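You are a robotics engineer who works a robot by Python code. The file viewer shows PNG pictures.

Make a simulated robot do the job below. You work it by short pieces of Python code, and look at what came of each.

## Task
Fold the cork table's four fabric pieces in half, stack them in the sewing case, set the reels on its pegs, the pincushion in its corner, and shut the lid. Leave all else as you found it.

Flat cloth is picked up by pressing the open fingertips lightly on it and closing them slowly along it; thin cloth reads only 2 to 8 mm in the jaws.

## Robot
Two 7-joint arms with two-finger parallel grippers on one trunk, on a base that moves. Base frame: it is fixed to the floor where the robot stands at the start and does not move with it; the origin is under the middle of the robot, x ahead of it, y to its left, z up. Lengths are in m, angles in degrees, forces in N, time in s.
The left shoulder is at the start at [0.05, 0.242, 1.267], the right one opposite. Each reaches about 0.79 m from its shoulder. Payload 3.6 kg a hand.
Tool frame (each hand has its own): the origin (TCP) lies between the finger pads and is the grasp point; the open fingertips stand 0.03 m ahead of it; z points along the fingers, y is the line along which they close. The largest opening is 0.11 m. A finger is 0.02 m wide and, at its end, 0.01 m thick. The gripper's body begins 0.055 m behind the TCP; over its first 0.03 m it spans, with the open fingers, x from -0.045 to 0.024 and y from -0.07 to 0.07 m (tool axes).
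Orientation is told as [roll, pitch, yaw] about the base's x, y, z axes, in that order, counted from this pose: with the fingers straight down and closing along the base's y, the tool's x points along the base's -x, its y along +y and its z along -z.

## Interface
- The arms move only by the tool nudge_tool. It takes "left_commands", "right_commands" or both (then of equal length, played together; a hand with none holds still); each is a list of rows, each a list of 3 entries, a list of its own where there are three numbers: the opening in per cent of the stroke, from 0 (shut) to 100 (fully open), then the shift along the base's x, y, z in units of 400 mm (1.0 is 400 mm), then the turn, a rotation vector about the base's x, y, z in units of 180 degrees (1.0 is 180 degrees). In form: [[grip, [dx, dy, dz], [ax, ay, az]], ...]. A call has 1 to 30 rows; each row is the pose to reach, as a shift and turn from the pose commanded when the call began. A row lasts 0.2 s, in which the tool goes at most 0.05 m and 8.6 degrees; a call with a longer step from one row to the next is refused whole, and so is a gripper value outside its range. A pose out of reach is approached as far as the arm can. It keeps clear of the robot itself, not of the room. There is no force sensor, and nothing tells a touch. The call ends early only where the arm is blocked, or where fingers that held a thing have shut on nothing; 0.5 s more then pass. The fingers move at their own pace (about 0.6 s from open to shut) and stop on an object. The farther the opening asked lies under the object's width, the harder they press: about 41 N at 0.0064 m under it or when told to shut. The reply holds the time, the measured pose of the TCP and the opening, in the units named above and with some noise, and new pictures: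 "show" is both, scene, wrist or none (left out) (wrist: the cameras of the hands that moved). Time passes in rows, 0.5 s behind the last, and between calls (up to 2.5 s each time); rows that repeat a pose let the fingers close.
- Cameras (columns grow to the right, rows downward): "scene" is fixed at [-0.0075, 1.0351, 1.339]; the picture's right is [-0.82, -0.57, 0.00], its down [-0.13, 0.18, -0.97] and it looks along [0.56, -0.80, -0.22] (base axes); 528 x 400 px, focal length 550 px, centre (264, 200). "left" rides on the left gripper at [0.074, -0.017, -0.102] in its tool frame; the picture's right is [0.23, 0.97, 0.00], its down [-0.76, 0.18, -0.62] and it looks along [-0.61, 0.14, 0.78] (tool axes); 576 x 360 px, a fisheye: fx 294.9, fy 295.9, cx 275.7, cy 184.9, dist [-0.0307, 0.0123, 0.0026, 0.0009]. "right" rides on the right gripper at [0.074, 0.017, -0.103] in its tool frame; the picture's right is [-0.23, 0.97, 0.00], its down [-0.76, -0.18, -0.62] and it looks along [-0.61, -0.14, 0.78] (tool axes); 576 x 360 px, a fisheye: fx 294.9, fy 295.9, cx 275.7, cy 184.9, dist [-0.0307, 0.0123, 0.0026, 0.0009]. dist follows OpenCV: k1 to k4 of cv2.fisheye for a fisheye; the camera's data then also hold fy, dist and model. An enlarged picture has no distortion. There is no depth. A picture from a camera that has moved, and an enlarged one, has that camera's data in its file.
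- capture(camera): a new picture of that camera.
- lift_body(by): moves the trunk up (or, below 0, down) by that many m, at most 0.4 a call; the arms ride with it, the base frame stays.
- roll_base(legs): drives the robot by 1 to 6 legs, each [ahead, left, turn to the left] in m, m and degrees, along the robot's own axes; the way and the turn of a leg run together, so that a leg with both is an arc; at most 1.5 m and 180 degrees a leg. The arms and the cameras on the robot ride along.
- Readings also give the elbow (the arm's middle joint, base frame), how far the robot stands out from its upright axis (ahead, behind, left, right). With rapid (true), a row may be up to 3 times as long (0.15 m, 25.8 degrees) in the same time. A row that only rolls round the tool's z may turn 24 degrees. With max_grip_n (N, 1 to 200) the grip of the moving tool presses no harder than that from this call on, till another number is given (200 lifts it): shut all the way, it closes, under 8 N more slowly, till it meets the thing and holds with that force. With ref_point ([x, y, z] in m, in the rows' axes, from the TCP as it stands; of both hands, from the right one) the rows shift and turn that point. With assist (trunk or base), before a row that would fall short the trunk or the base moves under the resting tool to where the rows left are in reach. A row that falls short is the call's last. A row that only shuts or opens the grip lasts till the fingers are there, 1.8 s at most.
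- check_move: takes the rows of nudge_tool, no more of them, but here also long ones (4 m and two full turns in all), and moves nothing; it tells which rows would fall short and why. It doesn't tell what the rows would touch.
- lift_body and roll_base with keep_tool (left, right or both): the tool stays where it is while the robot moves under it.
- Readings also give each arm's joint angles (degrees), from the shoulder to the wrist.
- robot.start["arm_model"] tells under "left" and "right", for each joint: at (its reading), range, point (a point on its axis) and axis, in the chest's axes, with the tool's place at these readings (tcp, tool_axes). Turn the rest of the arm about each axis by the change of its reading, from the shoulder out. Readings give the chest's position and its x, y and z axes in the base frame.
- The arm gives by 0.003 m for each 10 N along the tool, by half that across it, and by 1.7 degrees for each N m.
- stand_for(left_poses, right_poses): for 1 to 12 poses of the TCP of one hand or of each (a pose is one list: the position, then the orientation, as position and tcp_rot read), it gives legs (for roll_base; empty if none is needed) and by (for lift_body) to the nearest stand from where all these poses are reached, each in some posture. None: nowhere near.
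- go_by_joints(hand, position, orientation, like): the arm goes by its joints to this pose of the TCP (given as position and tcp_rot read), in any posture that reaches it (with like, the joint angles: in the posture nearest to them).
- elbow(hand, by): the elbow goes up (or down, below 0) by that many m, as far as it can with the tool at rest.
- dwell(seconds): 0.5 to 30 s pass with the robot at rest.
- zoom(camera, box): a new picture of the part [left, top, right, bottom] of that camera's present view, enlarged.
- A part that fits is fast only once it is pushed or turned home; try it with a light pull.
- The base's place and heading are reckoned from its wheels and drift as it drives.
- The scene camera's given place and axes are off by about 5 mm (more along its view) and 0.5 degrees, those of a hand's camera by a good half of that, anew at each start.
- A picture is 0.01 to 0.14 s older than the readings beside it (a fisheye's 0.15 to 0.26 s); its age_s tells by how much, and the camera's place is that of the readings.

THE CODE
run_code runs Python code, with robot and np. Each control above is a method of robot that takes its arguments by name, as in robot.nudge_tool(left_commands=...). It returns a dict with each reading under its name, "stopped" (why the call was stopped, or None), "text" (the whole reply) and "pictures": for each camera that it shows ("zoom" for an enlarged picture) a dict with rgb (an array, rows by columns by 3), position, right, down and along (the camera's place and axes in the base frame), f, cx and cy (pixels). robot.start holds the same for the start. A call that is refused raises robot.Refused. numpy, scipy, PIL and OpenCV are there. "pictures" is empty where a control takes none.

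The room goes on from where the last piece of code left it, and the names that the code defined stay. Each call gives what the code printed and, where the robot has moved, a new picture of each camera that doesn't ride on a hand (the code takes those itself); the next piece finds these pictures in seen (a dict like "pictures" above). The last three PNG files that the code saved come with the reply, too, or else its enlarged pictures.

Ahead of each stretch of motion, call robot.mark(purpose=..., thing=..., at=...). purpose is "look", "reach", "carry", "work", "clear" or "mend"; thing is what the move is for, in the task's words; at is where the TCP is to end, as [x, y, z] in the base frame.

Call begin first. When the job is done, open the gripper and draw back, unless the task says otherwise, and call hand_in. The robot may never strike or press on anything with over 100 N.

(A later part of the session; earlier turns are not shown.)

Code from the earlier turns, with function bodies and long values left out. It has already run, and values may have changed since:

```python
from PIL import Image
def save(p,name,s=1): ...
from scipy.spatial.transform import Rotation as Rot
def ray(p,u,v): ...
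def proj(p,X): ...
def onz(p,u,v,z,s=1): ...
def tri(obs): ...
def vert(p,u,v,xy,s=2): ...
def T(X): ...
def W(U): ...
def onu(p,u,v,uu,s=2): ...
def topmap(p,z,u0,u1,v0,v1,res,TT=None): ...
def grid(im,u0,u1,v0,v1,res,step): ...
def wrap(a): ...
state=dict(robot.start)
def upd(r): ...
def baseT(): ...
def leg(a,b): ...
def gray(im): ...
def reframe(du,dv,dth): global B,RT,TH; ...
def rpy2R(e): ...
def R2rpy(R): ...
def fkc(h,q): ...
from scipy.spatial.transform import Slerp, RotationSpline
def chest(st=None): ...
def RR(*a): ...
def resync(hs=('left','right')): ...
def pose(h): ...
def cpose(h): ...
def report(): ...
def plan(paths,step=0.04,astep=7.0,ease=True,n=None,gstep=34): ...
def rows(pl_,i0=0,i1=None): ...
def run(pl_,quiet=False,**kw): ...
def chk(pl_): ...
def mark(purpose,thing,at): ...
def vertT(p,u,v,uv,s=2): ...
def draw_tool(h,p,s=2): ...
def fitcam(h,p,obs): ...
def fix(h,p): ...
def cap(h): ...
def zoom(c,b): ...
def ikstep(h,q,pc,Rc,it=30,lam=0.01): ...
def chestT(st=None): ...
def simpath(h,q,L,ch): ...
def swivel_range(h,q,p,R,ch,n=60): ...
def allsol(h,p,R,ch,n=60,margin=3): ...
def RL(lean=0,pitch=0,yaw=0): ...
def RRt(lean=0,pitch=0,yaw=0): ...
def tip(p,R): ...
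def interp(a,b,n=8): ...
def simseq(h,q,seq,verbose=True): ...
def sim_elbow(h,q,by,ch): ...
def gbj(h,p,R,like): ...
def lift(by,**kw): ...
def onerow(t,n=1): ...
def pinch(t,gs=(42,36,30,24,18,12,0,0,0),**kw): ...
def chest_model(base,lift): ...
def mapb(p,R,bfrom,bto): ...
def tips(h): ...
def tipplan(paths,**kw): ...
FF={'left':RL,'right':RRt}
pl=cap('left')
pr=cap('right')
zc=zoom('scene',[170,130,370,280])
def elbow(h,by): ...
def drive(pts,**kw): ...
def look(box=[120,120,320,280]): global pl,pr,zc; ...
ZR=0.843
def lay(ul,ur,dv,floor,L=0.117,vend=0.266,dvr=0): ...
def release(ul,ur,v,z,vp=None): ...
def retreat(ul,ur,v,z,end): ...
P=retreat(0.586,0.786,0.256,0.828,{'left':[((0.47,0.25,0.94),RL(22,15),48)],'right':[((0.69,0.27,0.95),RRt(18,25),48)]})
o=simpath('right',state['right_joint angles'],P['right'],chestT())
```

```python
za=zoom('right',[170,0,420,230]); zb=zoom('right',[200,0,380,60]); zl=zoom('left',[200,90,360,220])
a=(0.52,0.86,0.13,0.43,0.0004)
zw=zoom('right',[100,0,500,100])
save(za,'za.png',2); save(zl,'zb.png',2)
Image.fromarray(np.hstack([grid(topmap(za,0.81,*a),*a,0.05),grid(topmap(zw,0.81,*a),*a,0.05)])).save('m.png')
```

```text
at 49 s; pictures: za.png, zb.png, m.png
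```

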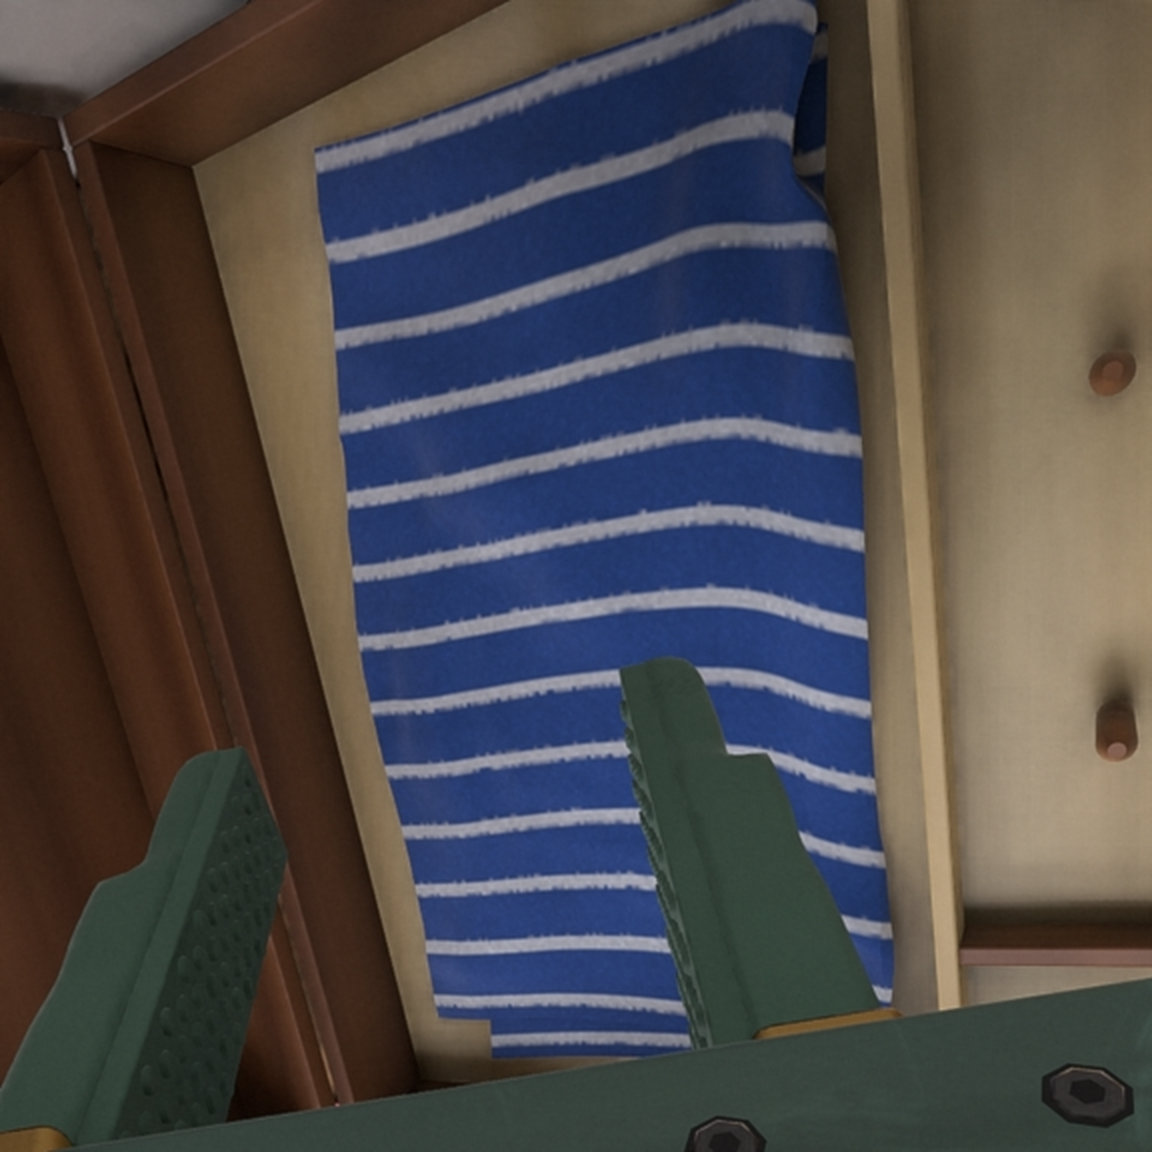

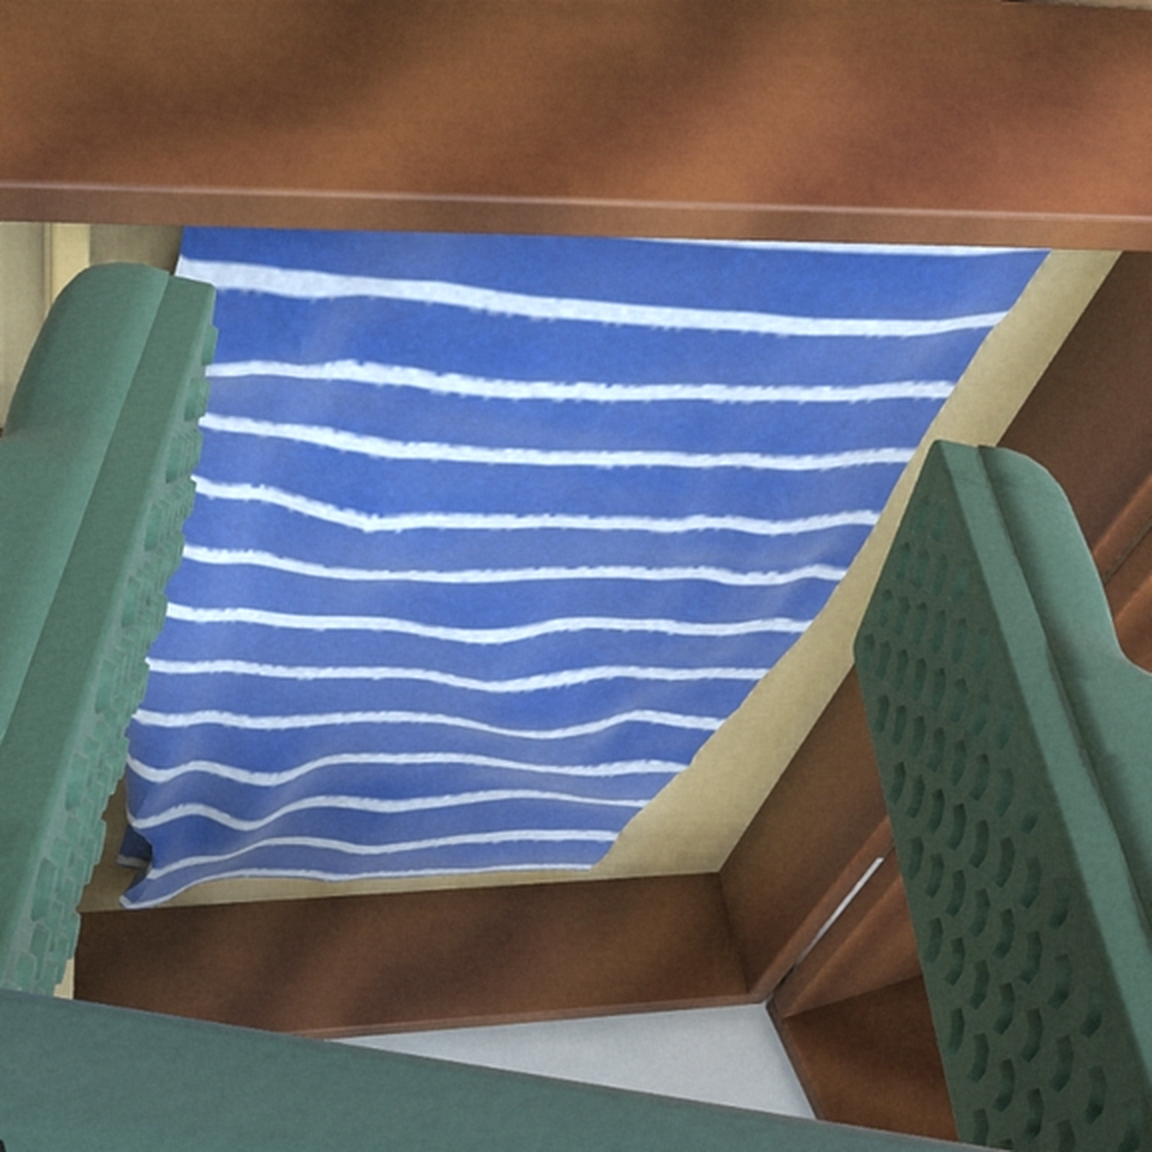

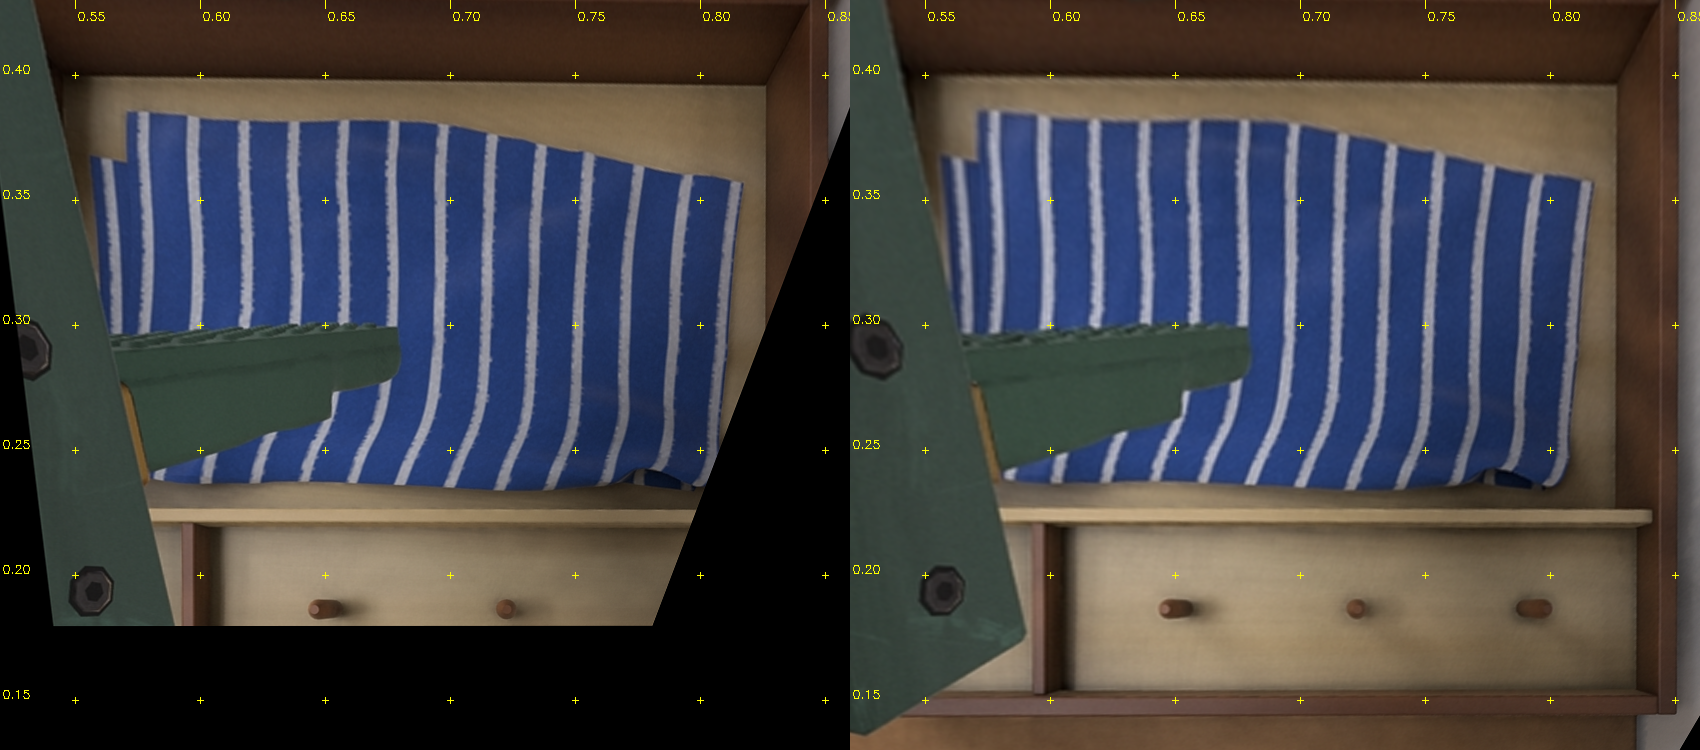

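```python
P=tipplan({'left':[((0.25,0.22,0.93),RL(8,6),38),((0.032,0.15,0.87),RL(),38)],'right':[((0.46,0.25,0.935),RRt(4,17),38),((0.228,0.15,0.87),RRt(),38)]},step=0.042)
for h in P:
    o=simpath(h,state[h+'_joint angles'],P[h],chestT()); print(h,[int(a[0][5]) for a in o],o[-1][0].round(),o[-1][2],max(a[2][0] for a in o))
if chk(P):
    mark('reach','red fabric piece',P['right'][-1][0]); run(P); look([250,150,430,310])
```

```text
left [-116, -118, -120, -122, -122, -123, -122, -120, -116, -110, -101, -91, -83, -80] [ 35. 100. -49. 135. 103. -80.  -8.] [-0.1817 -0.009   1.2033] 0.10963949014048133
right [-145, -149, -152, -155, -158, -162, -164, -164, -163, -159, -148, -136, -125, -118] [  78.  -23.  -82.   63.  105. -119.   19.] [0.5117 0.0243 1.0665] 0.6190345059158429
14 rows: right hand would fall short: row 13, 14 (row 13: joint 2 at its end (1 is at the shoulder); short by 0.013 m and 1.0 degrees; no clear posture reaches the last pose from here; it does with the base 0.071 m ahead and 0.071 to the left; it does with the tool turned by [28.0, 10.0, 0.0] degrees about the base axes; with assist the robot looks for a place from which the rows are in reach)
at 49 s; pictures: scene
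```

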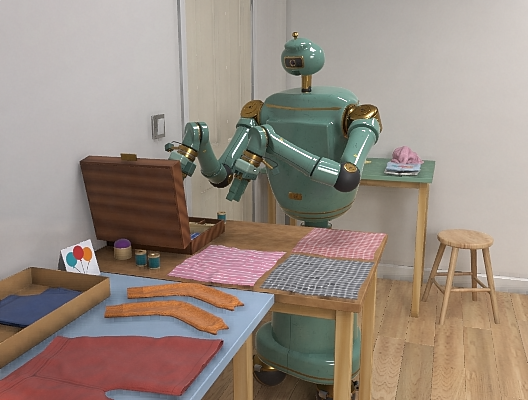

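```python
mark('reach','red fabric piece',(0.228,0.15,0.9))
drive([(0.11,-0.385,90)])
P=tipplan({'left':[((0.032,0.15,0.87),RL(),38)],'right':[((0.228,0.15,0.87),RRt(),38)]},step=0.035)
for h in P:
    o=simpath(h,state[h+'_joint angles'],P[h],chestT()); print(h,[int(a[0][5]) for a in o],o[-1][0].round(),o[-1][2],max(a[2][0] for a in o))
if chk(P):
    run(P); look([250,150,430,310])
```

```text
[[-0.1524, 0.1819, 18.7]] stopped None {} base [ 0.1152 -0.38   90.3   ]
left p [0.0809 0.1452 0.9671] rpy [ 16.  -21.2  13. ] err [0. 0. 0.] w 0.0525 elbow [-0.208 -0.038  1.02 ] q [67.7, 18.4, -55.8, 104.0, 88.0, -114.8, 29.9]
right p [0.285  0.2323 0.9761] rpy [ -26.    16.4 -168.5] err [0. 0. 0.] w 0.0529 elbow [ 0.341 -0.065  0.957] q [52.7, -0.3, -16.9, 94.0, 50.2, -142.7, -36.8]
left [-115, -117, -120, -123, -126, -128, -129] [  73.   16.  -64.   83.  108. -129.   14.] [-0.193  -0.0249  1.0385] -0.1929912680069258
right [-146, -152, -159, -164, -164, -164, -164] [  48.  -23.   15.   89.   37. -164.  -26.] [ 0.2361 -0.099   0.9556] 0.32685661377294495
7 rows: right hand would fall short: row 5, 6, 7 (row 5: the arm would meet the robot's body; short by 0.016 m and 4.0 degrees; another posture of the arm reaches the last pose; with assist the robot looks for a place from which the rows are in reach)
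at 52 s; pictures: scene
```

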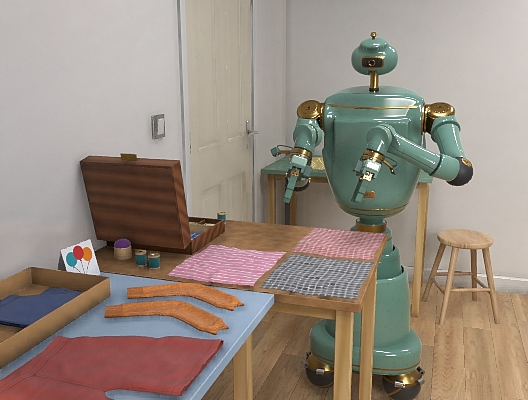

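```python
elbow('right',0.075)
P=tipplan({'left':[((0.032,0.15,0.87),RL(),38)],'right':[((0.228,0.15,0.87),RRt(),38)]},step=0.035)
for h in P:
    o=simpath(h,state[h+'_joint angles'],P[h],chestT()); print(h,[int(a[0][5]) for a in o],o[-1][0].round(),o[-1][2],max(a[2][0] for a in o))
if chk(P):
    run(P); look([250,150,430,310])
```

```text
stopped None {}
left p [0.0813 0.1454 0.9671] rpy [ 16.  -21.2  13. ] err [0.4 0.2 0. ] w 0.0525 elbow [-0.208 -0.038  1.02 ] q [67.7, 18.4, -55.8, 104.0, 88.0, -114.7, 29.8]
right p [0.2855 0.232  0.9757] rpy [ -26.    16.5 -168.5] err [ 0.4 -0.3 -0.4] w 0.0529 elbow [ 0.458 -0.037  1.033] q [69.2, 24.2, -51.1, 94.1, 78.3, -129.2, -14.1]
left [-115, -117, -120, -123, -125, -128, -129] [  73.   16.  -64.   83.  108. -129.   14.] [-0.193  -0.0249  1.0387] -0.1930172111528329
right [-131, -135, -138, -139, -139, -138, -138] [  67.   20.  -55.   88.  109. -138.   16.] [ 0.436  -0.0373  1.0164] 0.4539585849390454
7 rows: every row is in reach
left p [0.0326 0.1499 0.9   ] rpy [0.  0.  0.2] err [ 0.6 -0.1  0. ] w 0.0427 elbow [-0.194 -0.024  1.041] q [73.2, 16.1, -64.7, 83.2, 108.4, -128.8, 14.1]
right p [0.2285 0.1501 0.8999] rpy [  0.    0.3 180. ] err [ 0.5  0.1 -0.1] w 0.0428 elbow [ 0.439 -0.035  1.021] q [67.8, 20.8, -56.8, 87.9, 109.6, -136.6, 15.4]
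at 55 s; pictures: scene, l.png, r.png, zc.png
```

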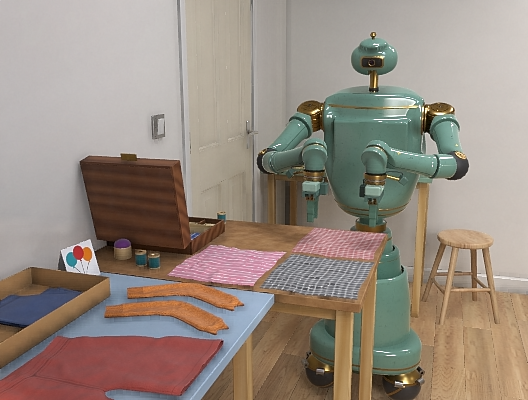

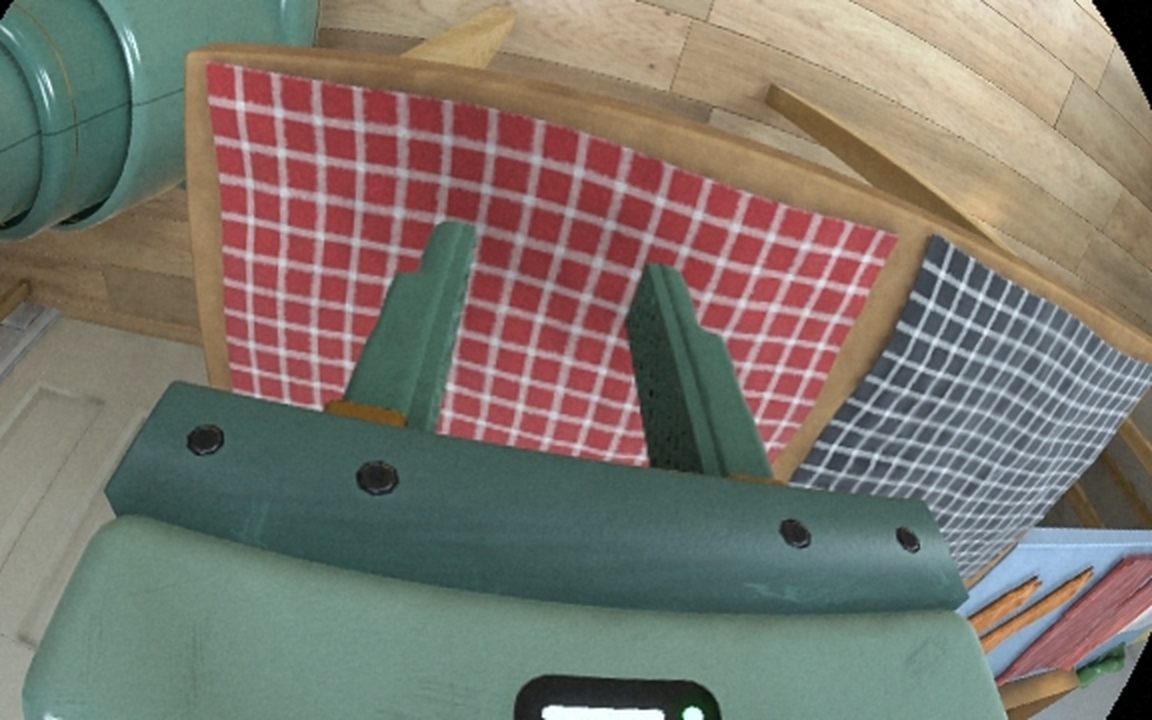

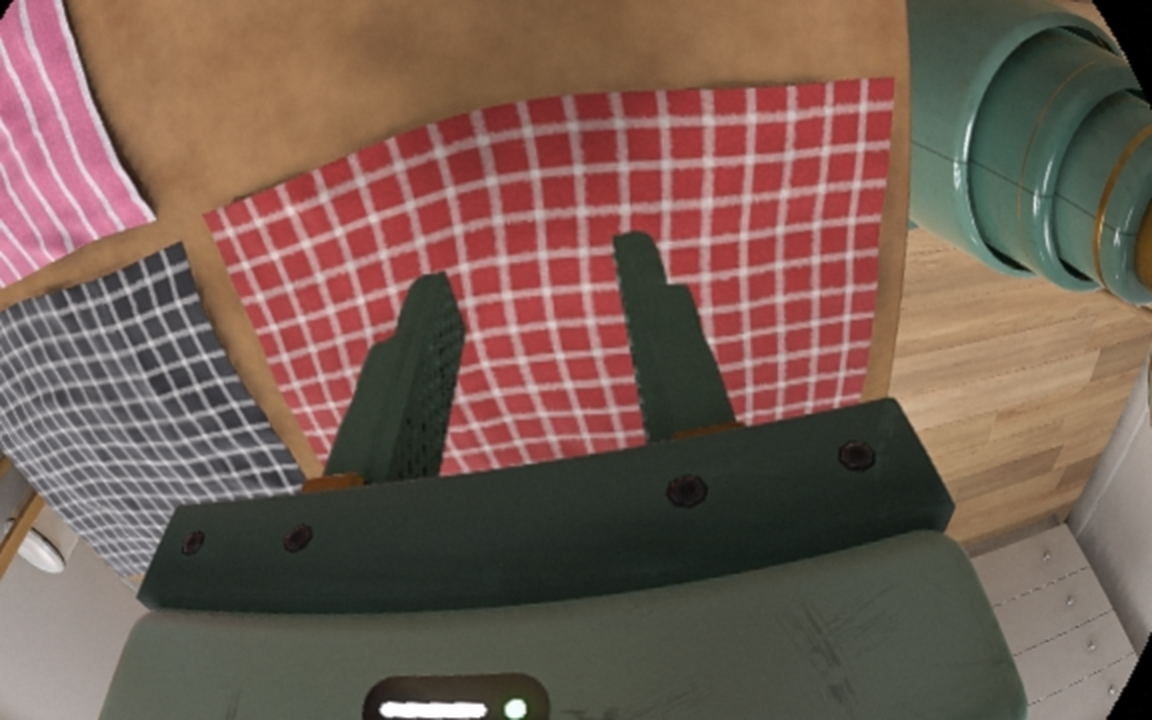

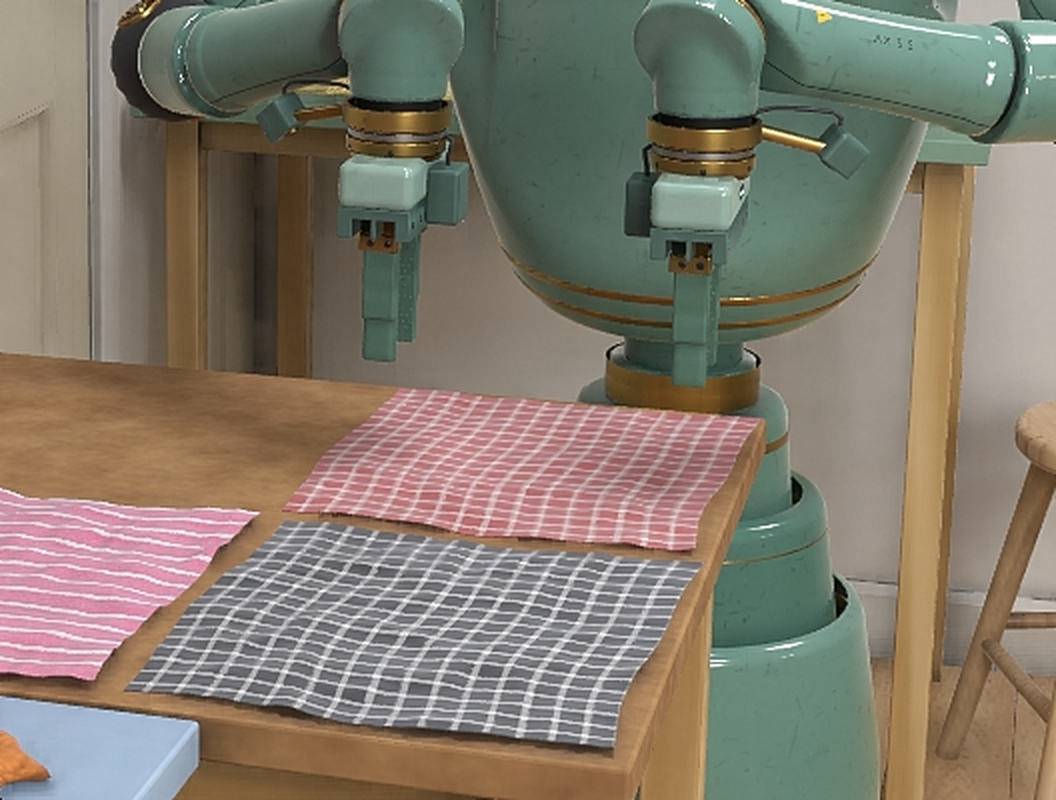

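```python
def P2(p,pts,z): return np.array([T(onz(p,u,v,z,2))[:2] for u,v in pts])
Lc=P2(pl,[(208,64),(897,235),(545,122)],0.802); Rc=P2(pr,[(894,78),(204,215),(540,98)],0.802)
print(Lc,Rc,np.linalg.norm(Lc[0]-Lc[1]),np.linalg.norm(Rc[0]-Rc[1]))
print('table',P2(pl,[(187,50),(208,380),(1140,332)],0.8),P2(pr,[(907,5),(890,390)],0.8))
print('gray',P2(pl,[(934,235),(1151,365)],0.802),P2(pr,[(182,241)],0.802),'pink',P2(pr,[(157,220)],0.802))
```

```text
[[0.0054 0.0123]
 [0.0118 0.2933]
 [0.0108 0.1413]] [[0.2536 0.0094]
 [0.2603 0.2867]
 [0.2632 0.142 ]] 0.28110562020267693 0.27731944240531997
table [[ 0.0004  0.0009]
 [ 0.1645 -0.0009]
 [-0.0022  0.5354]] [[ 0.2819  0.0005]
 [ 0.0946 -0.0022]]
gray [[0.0051 0.3125]
 [0.0136 0.5795]] [[0.2534 0.3045]] pink [[0.267  0.3123]]
at 55 s; pictures: none, as the robot has not moved
```

```python
def down_pinch(gl,gr,g0,name,zl=0.829,zr=0.8295,gs=(32,26,20,14,0,0)):
    P=plan({'left':[((*gl,0.848),RL(),g0),((*gl,zl),RL(),g0)],'right':[((*gr,0.848),RRt(),g0),((*gr,zr),RRt(),g0)]},step=0.022)
    if not chk(P): return False
    mark('reach',name,(*gr,zr)); run(P)
    e=[pose(h)[0][2]-cpose(h)[0][2] for h in('left','right')]
    if min(e)<0.0007 or max(e)>0.005: print('contact not as expected',e); return False
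    mark('work',name,(*gr,zr)); pinch({'left':((*gl,zl),RL()),'right':((*gr,zr),RRt())},gs=gs); return True
gl=np.array([0.036,0.1555]); gr=np.array([0.236,0.151])
down_pinch(gl,gr,38,'red fabric piece')
def look2(box):
    global pl,pr,zc
    pl=cap('left'); pr=cap('right'); zc=zoom('scene',box)
    Image.fromarray(np.hstack([pl['rgb'],pr['rgb']])).resize((1728,540),Image.LANCZOS).save('za.png'); save(zc,'zc.png',2)
look2([285,190,405,280])
```

```text
5 rows: every row is in reach
left p [0.0364 0.1553 0.8319] rpy [0.1 0.1 0.2] err [ 0.4 -0.2  2.9] w 0.0401 elbow [-0.177 -0.04   1.005] q [65.9, 12.9, -63.7, 75.8, 94.3, -119.5, 3.2]
right p [0.236  0.1508 0.8319] rpy [  0.   -0.2 180. ] err [ 0.  -0.2  2.4] w 0.0417 elbow [ 0.43  -0.06   0.979] q [58.1, 18.8, -52.2, 83.2, 93.9, -128.2, 2.6]
left p [0.0373 0.1553 0.8318] rpy [0.3 0.2 0.1] err [ 1.3 -0.2  2.8] w 0.0037 elbow [-0.177 -0.04   1.005] q [65.9, 12.9, -63.7, 75.8, 94.1, -119.4, 3.1]
right p [0.2357 0.1507 0.8319] rpy [  -0.1    0.2 -179.8] err [-0.3 -0.3  2.4] w 0.002 elbow [ 0.429 -0.059  0.979] q [58.3, 18.7, -52.5, 83.2, 93.7, -128.3, 2.7]
at 64 s; pictures: scene, za.png, zc.png
```

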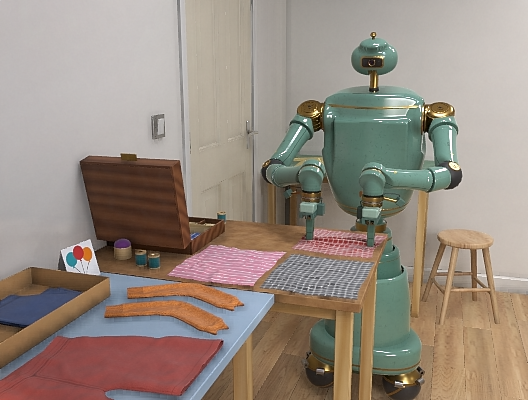

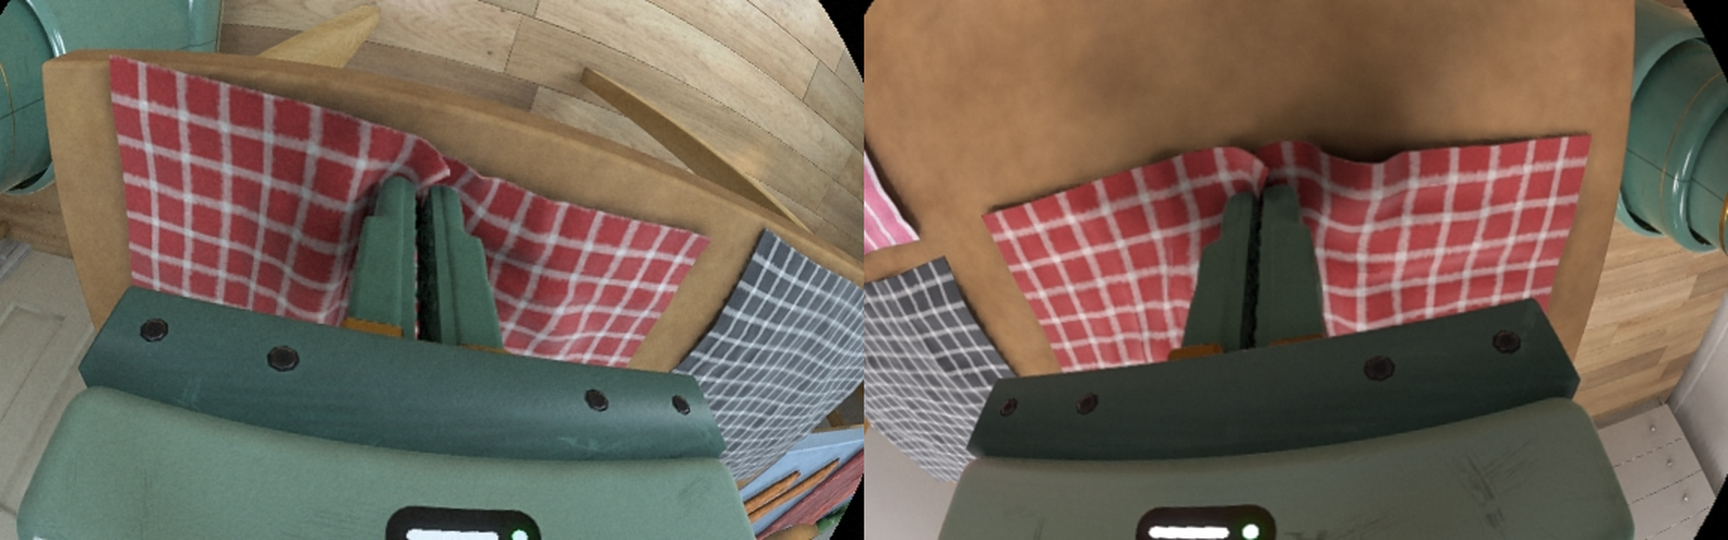

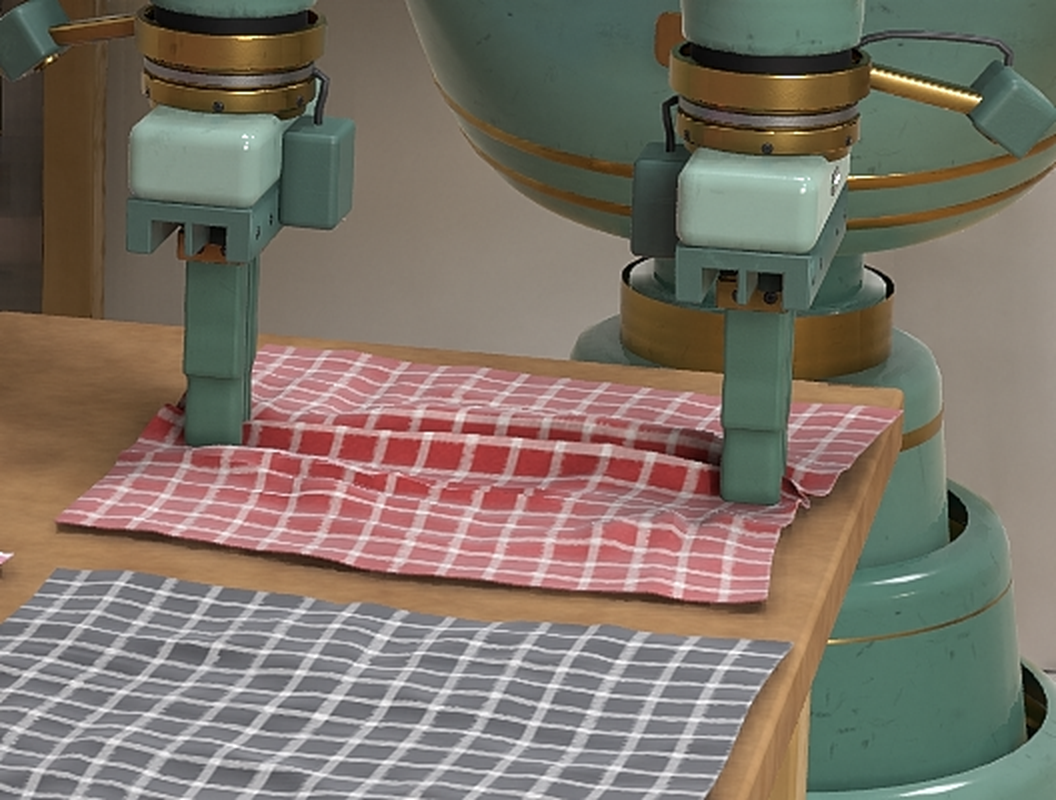

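```python
def liftfold(name,b1,vpre=0.345,upre=0.565,zt=0.99):
    b0=baseT(); path={}; g={h:(cpose(h)[0])[:2] for h in FF}; d=np.linalg.norm(g['left']-g['right'])
    for h,u in [('left',upre),('right',upre+d)]:
        p,R=mapb((u,vpre,zt),FF[h](25,30),b1,b0); Rm=Slerp([0,1],Rot.from_matrix([cpose(h)[1],R]))
        path[h]=[((*g[h],0.85),Rm(0.1).as_matrix(),0),((*(g[h]+(p[:2]-g[h])*0.25),0.94),Rm(0.55).as_matrix(),0),(p,R,0)]
    P=tipplan(path,step=0.03,astep=6)
    for h in P:
        o=simpath(h,state[h+'_joint angles'],P[h],chestT()); print(h,path[h][-1][0],[int(a[0][5]) for a in o],o[-1][0].round(),o[-1][2])
    if chk(P):
        mark('work',name,P['right'][-1][0]); run(P); return True
b1=(0.32,-0.26,71)
liftfold('red fabric piece',b1); look2([220,130,420,280])
```

```text
left [0.1465 0.272  0.99  ] [-120, -122, -122, -122, -120, -119, -117, -115, -112, -109, -105, -100, -98] [ 77.   4. -56.  78.  67. -98.   9.] [-0.1282 -0.0105  1.0597]
right [0.3353 0.3381 0.99  ] [-130, -133, -137, -140, -142, -142, -142, -140, -136, -130, -122, -115, -111] [  78.   20.  -51.   72.   62. -111.  -33.] [ 0.4366 -0.0136  1.0734]
13 rows: every row is in reach
left p [0.141  0.2556 1.0139] rpy [ 32.8 -21.7   6.1] err [2.  0.7 0.4] w 0.0019 elbow [-0.127 -0.01   1.058] q [76.3, 3.3, -55.2, 78.1, 66.0, -98.7, 9.2]
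right p [0.3277 0.3216 1.0142] rpy [ -32.5   21.4 -173.4] err [-0.1  0.6  0.7] w 0.002 elbow [ 0.44  -0.012  1.078] q [79.0, 21.0, -53.0, 72.6, 63.5, -110.7, -32.7]
at 67 s; pictures: scene, za.png, zc.png
```

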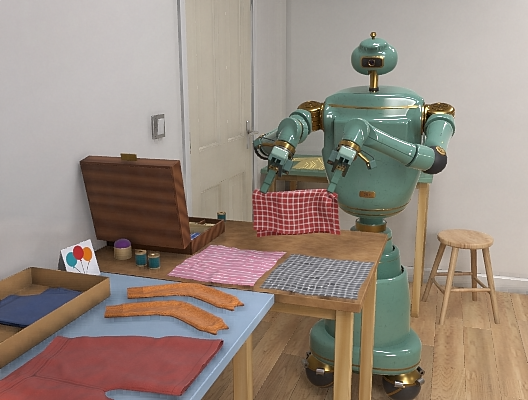

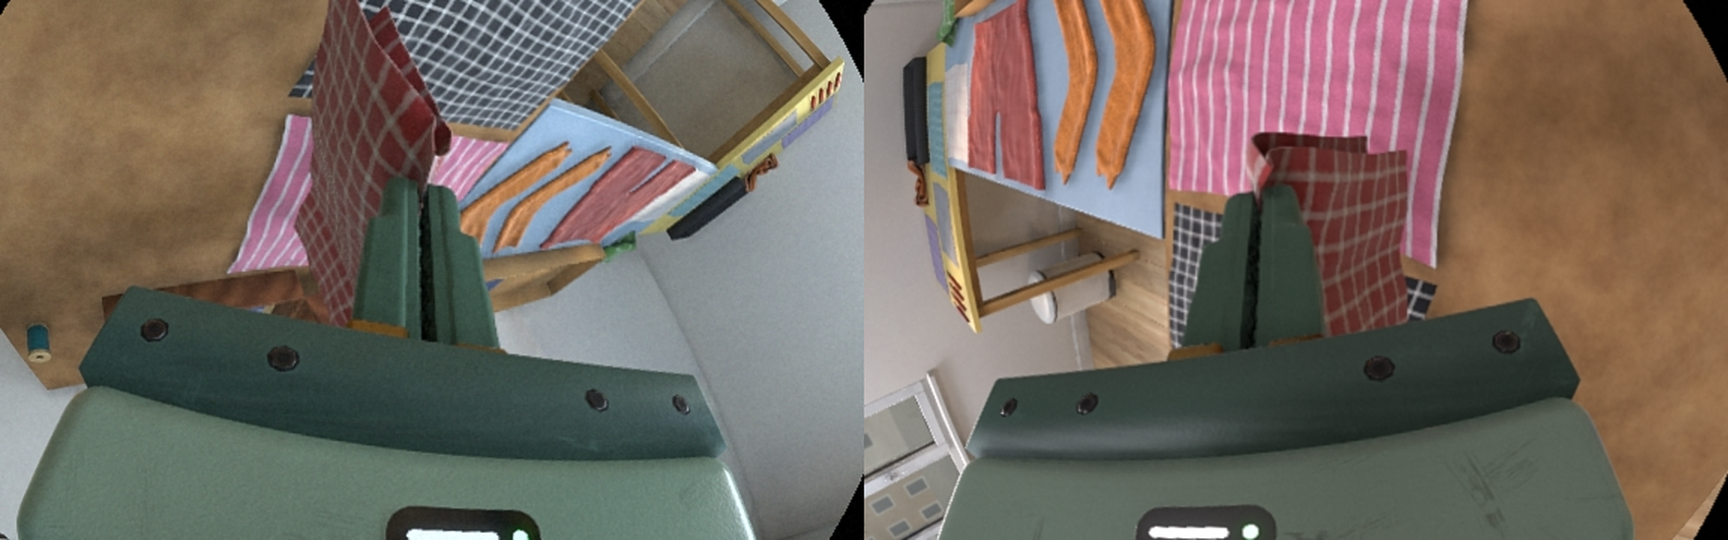

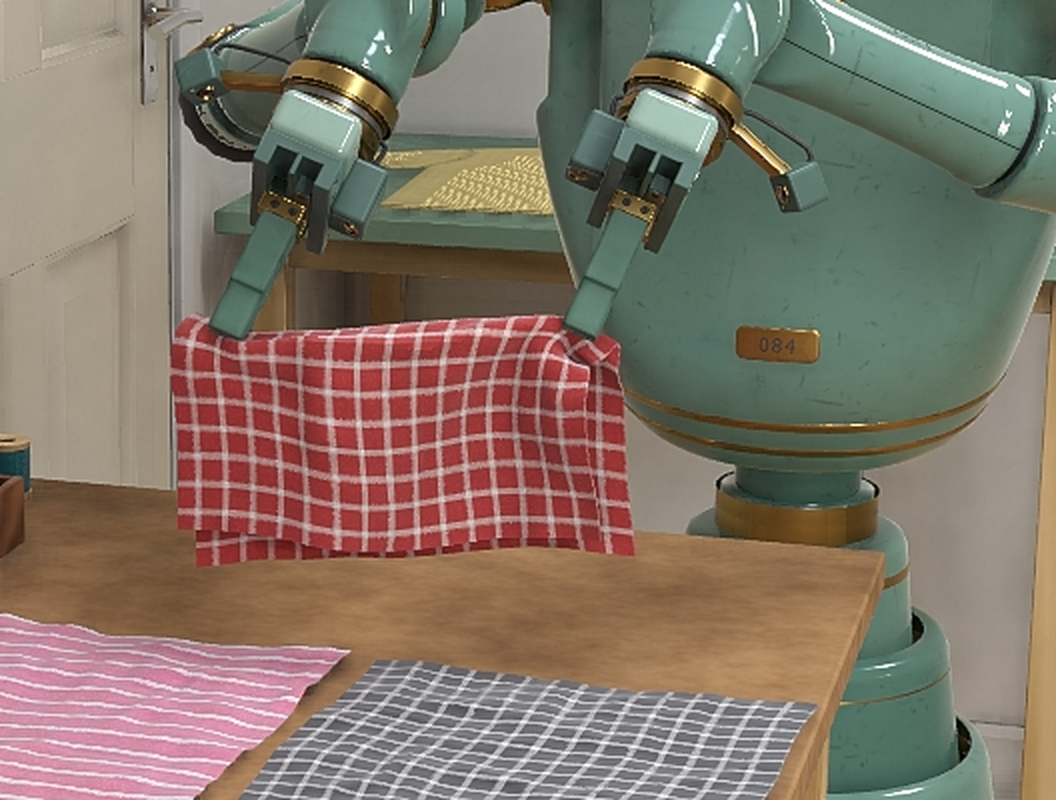

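```python
mark('carry','red fabric piece',(0.755,0.33,1.013))
elbow('right',-0.055)
drive([b1]); look([120,120,320,280]); print(tips('left'),tips('right'))
```

```text
stopped None {}
left p [0.141  0.2556 1.0138] rpy [ 32.8 -21.6   6.1] err [2.  0.7 0.3] w 0.0019 elbow [-0.127 -0.01   1.058] q [76.4, 3.3, -55.2, 78.2, 66.1, -98.9, 9.3]
right p [0.3285 0.3211 1.0137] rpy [ -32.4   21.3 -173.6] err [0.7 0.  0.2] w 0.002 elbow [ 0.383 -0.021  1.026] q [68.2, 8.4, -26.2, 72.8, 43.5, -118.1, -45.8]
[[0.1524, -0.1834, -19.3]] stopped None {} base [ 0.3123 -0.2677 70.8   ]
left p [0.5568 0.3262 1.0136] rpy [ 32.8 -21.7 -13.6] err [0. 0. 0.] w 0.0019 elbow [0.216 0.166 1.057] q [76.3, 3.3, -55.2, 78.2, 66.0, -98.9, 9.3]
right p [0.7553 0.3246 1.0137] rpy [-32.5  21.3 166.7] err [0. 0. 0.] w 0.002 elbow [ 0.693 -0.017  1.026] q [68.3, 8.5, -26.4, 72.9, 43.5, -118.0, -45.7]
[0.5697 0.3399 0.9902] [0.768  0.3382 0.9901]
at 72 s; pictures: scene, l.png, r.png, zc.png
```

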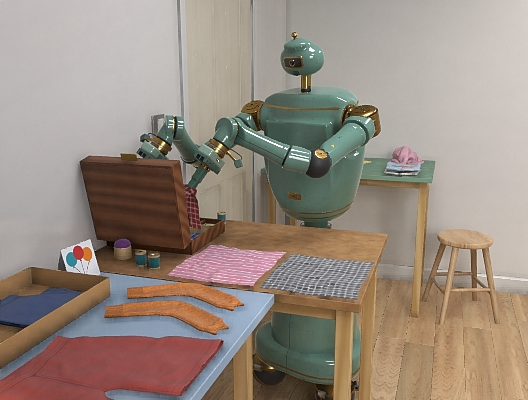

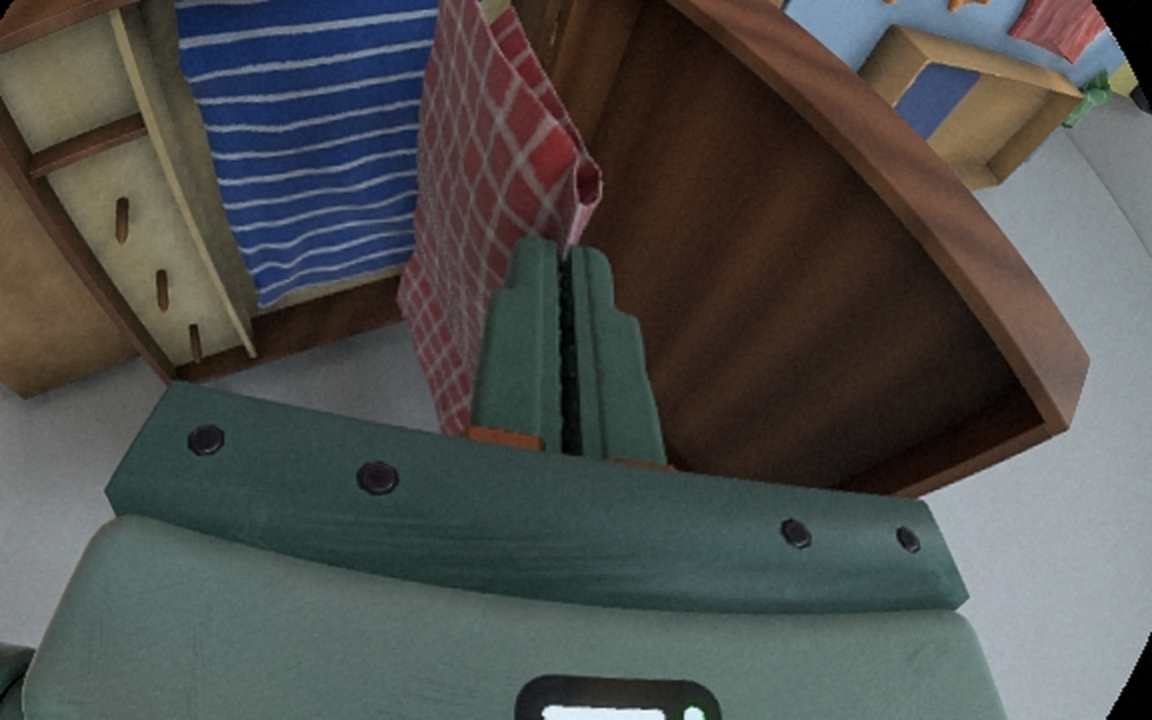

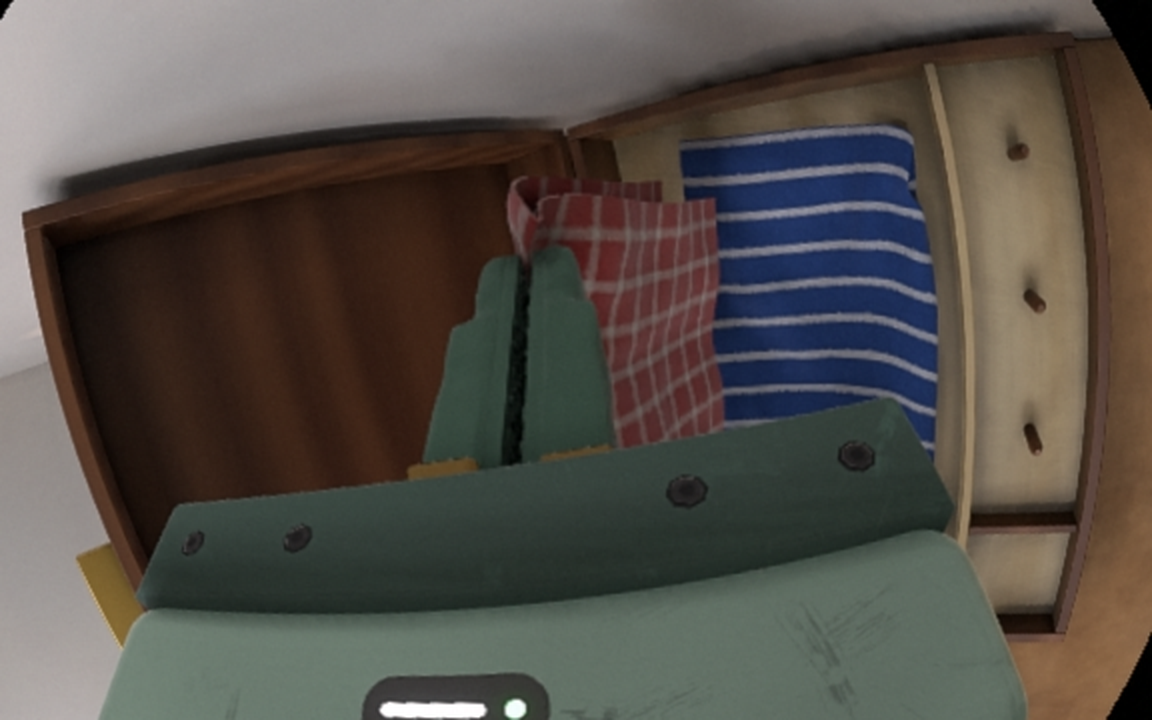

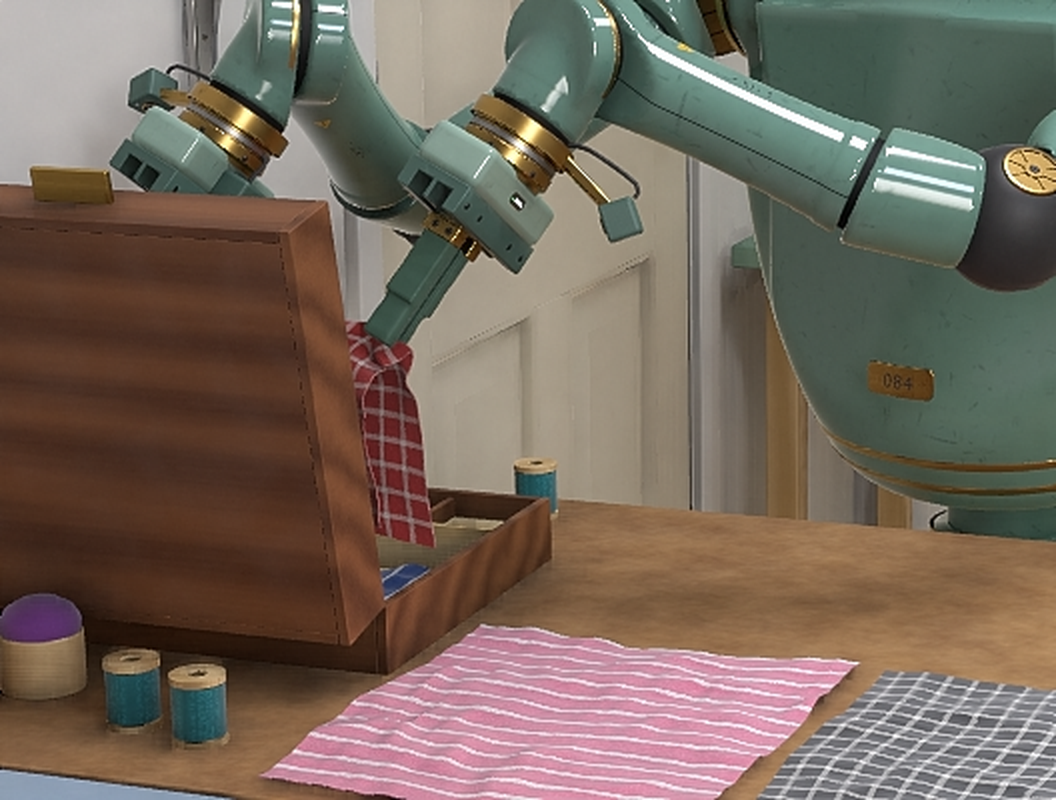

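```python
print('R rim FR,FL,BR',P2(pr,[(1073,33),(1064,638),(565,129)],ZR))
print('L', P2(pl,[(171,383)],ZR), 'p1,p2',P2(pl,[(122,243),(162,310)],0.853))
X,e=tri([(pl,397,297,2),(pr,716,199,2)]); print('near R corner',T(X),e)
za=zoom('left',[170,0,340,130]); save(za,'za.png',2)
```

```text
R rim FR,FL,BR [[0.8352 0.1534]
 [0.5407 0.151 ]
 [0.8361 0.4112]]
L [[0.8209 0.1568]] p1,p2 [[0.6583 0.1904]
 [0.7214 0.1893]]
near R corner [0.783  0.3327 0.855 ] [0.0003, 0.0003]
at 72 s; pictures: za.png
```

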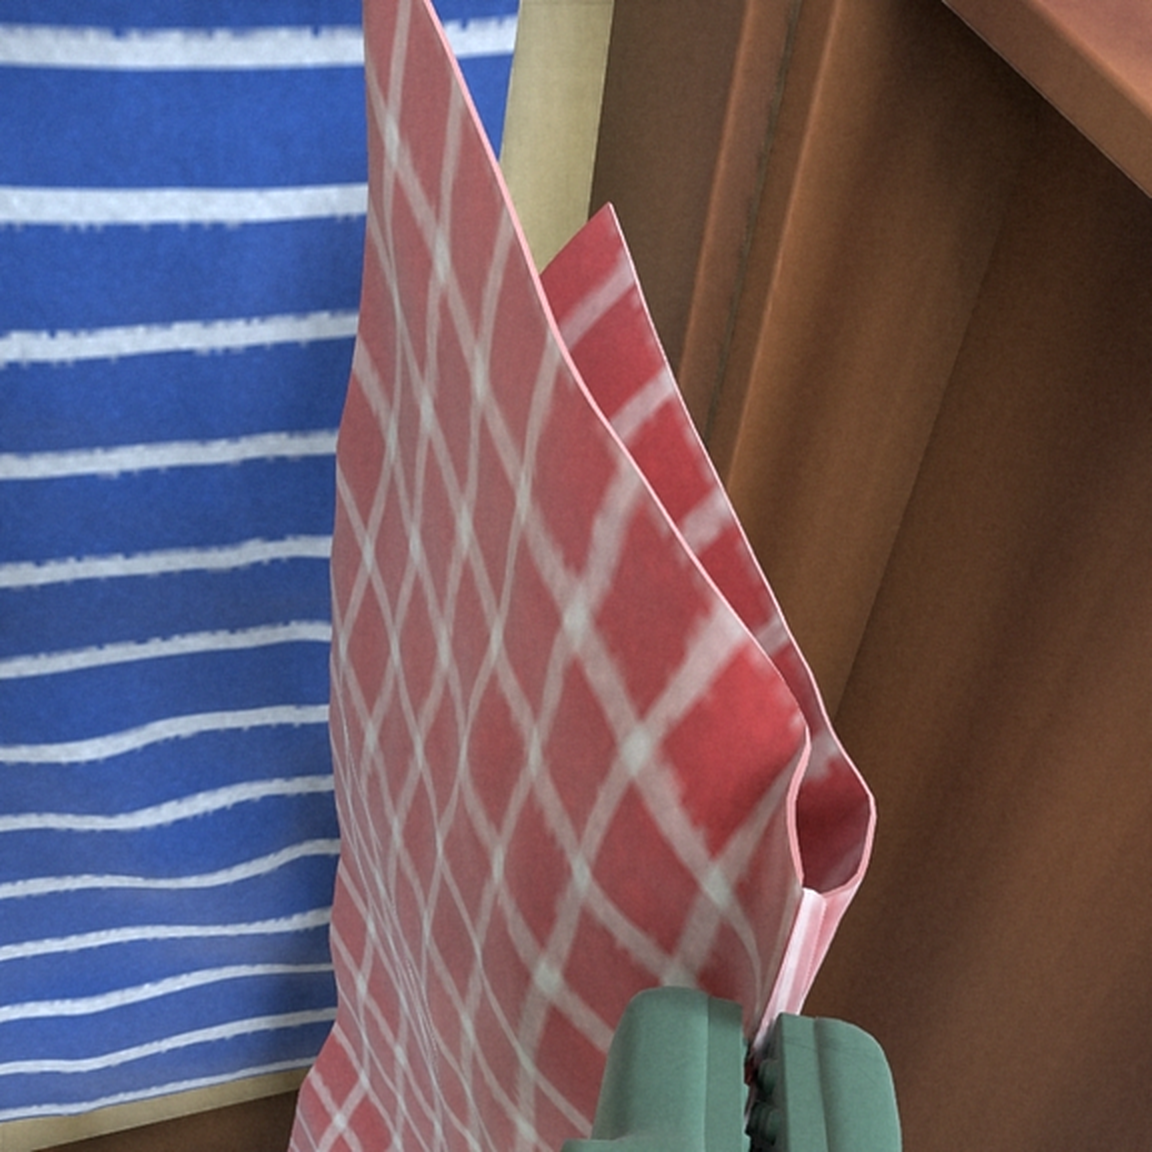

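```python
P=lay(0.593,0.792,0.0025,0.811,L=0.128,vend=0.257)
if chk(P):
    mark('carry','red fabric piece',P['right'][-1][0]); run(P); look([130,150,290,280])
```

```text
elbow u max 0.718 [-114, -109, -103, -97, -91, -93, -95, -97, -99, -100, -102, -103, -105, -106, -107, -108]
16 rows: every row is in reach
left p [0.5805 0.249  0.8557] rpy [ 24.3 -23.  -10. ] err [ 0.1 -0.4  0.5] w 0.0019 elbow [0.22  0.118 0.978] q [60.2, -0.2, -62.4, 76.4, 53.0, -86.8, 12.0]
right p [0.7786 0.249  0.8557] rpy [-24.1  22.9 170.2] err [-0.8 -0.3  0.5] w 0.002 elbow [ 0.717 -0.098  0.948] q [48.8, 18.0, -29.7, 81.3, 41.0, -108.8, -47.6]
at 76 s; pictures: scene, l.png, r.png, zc.png
```

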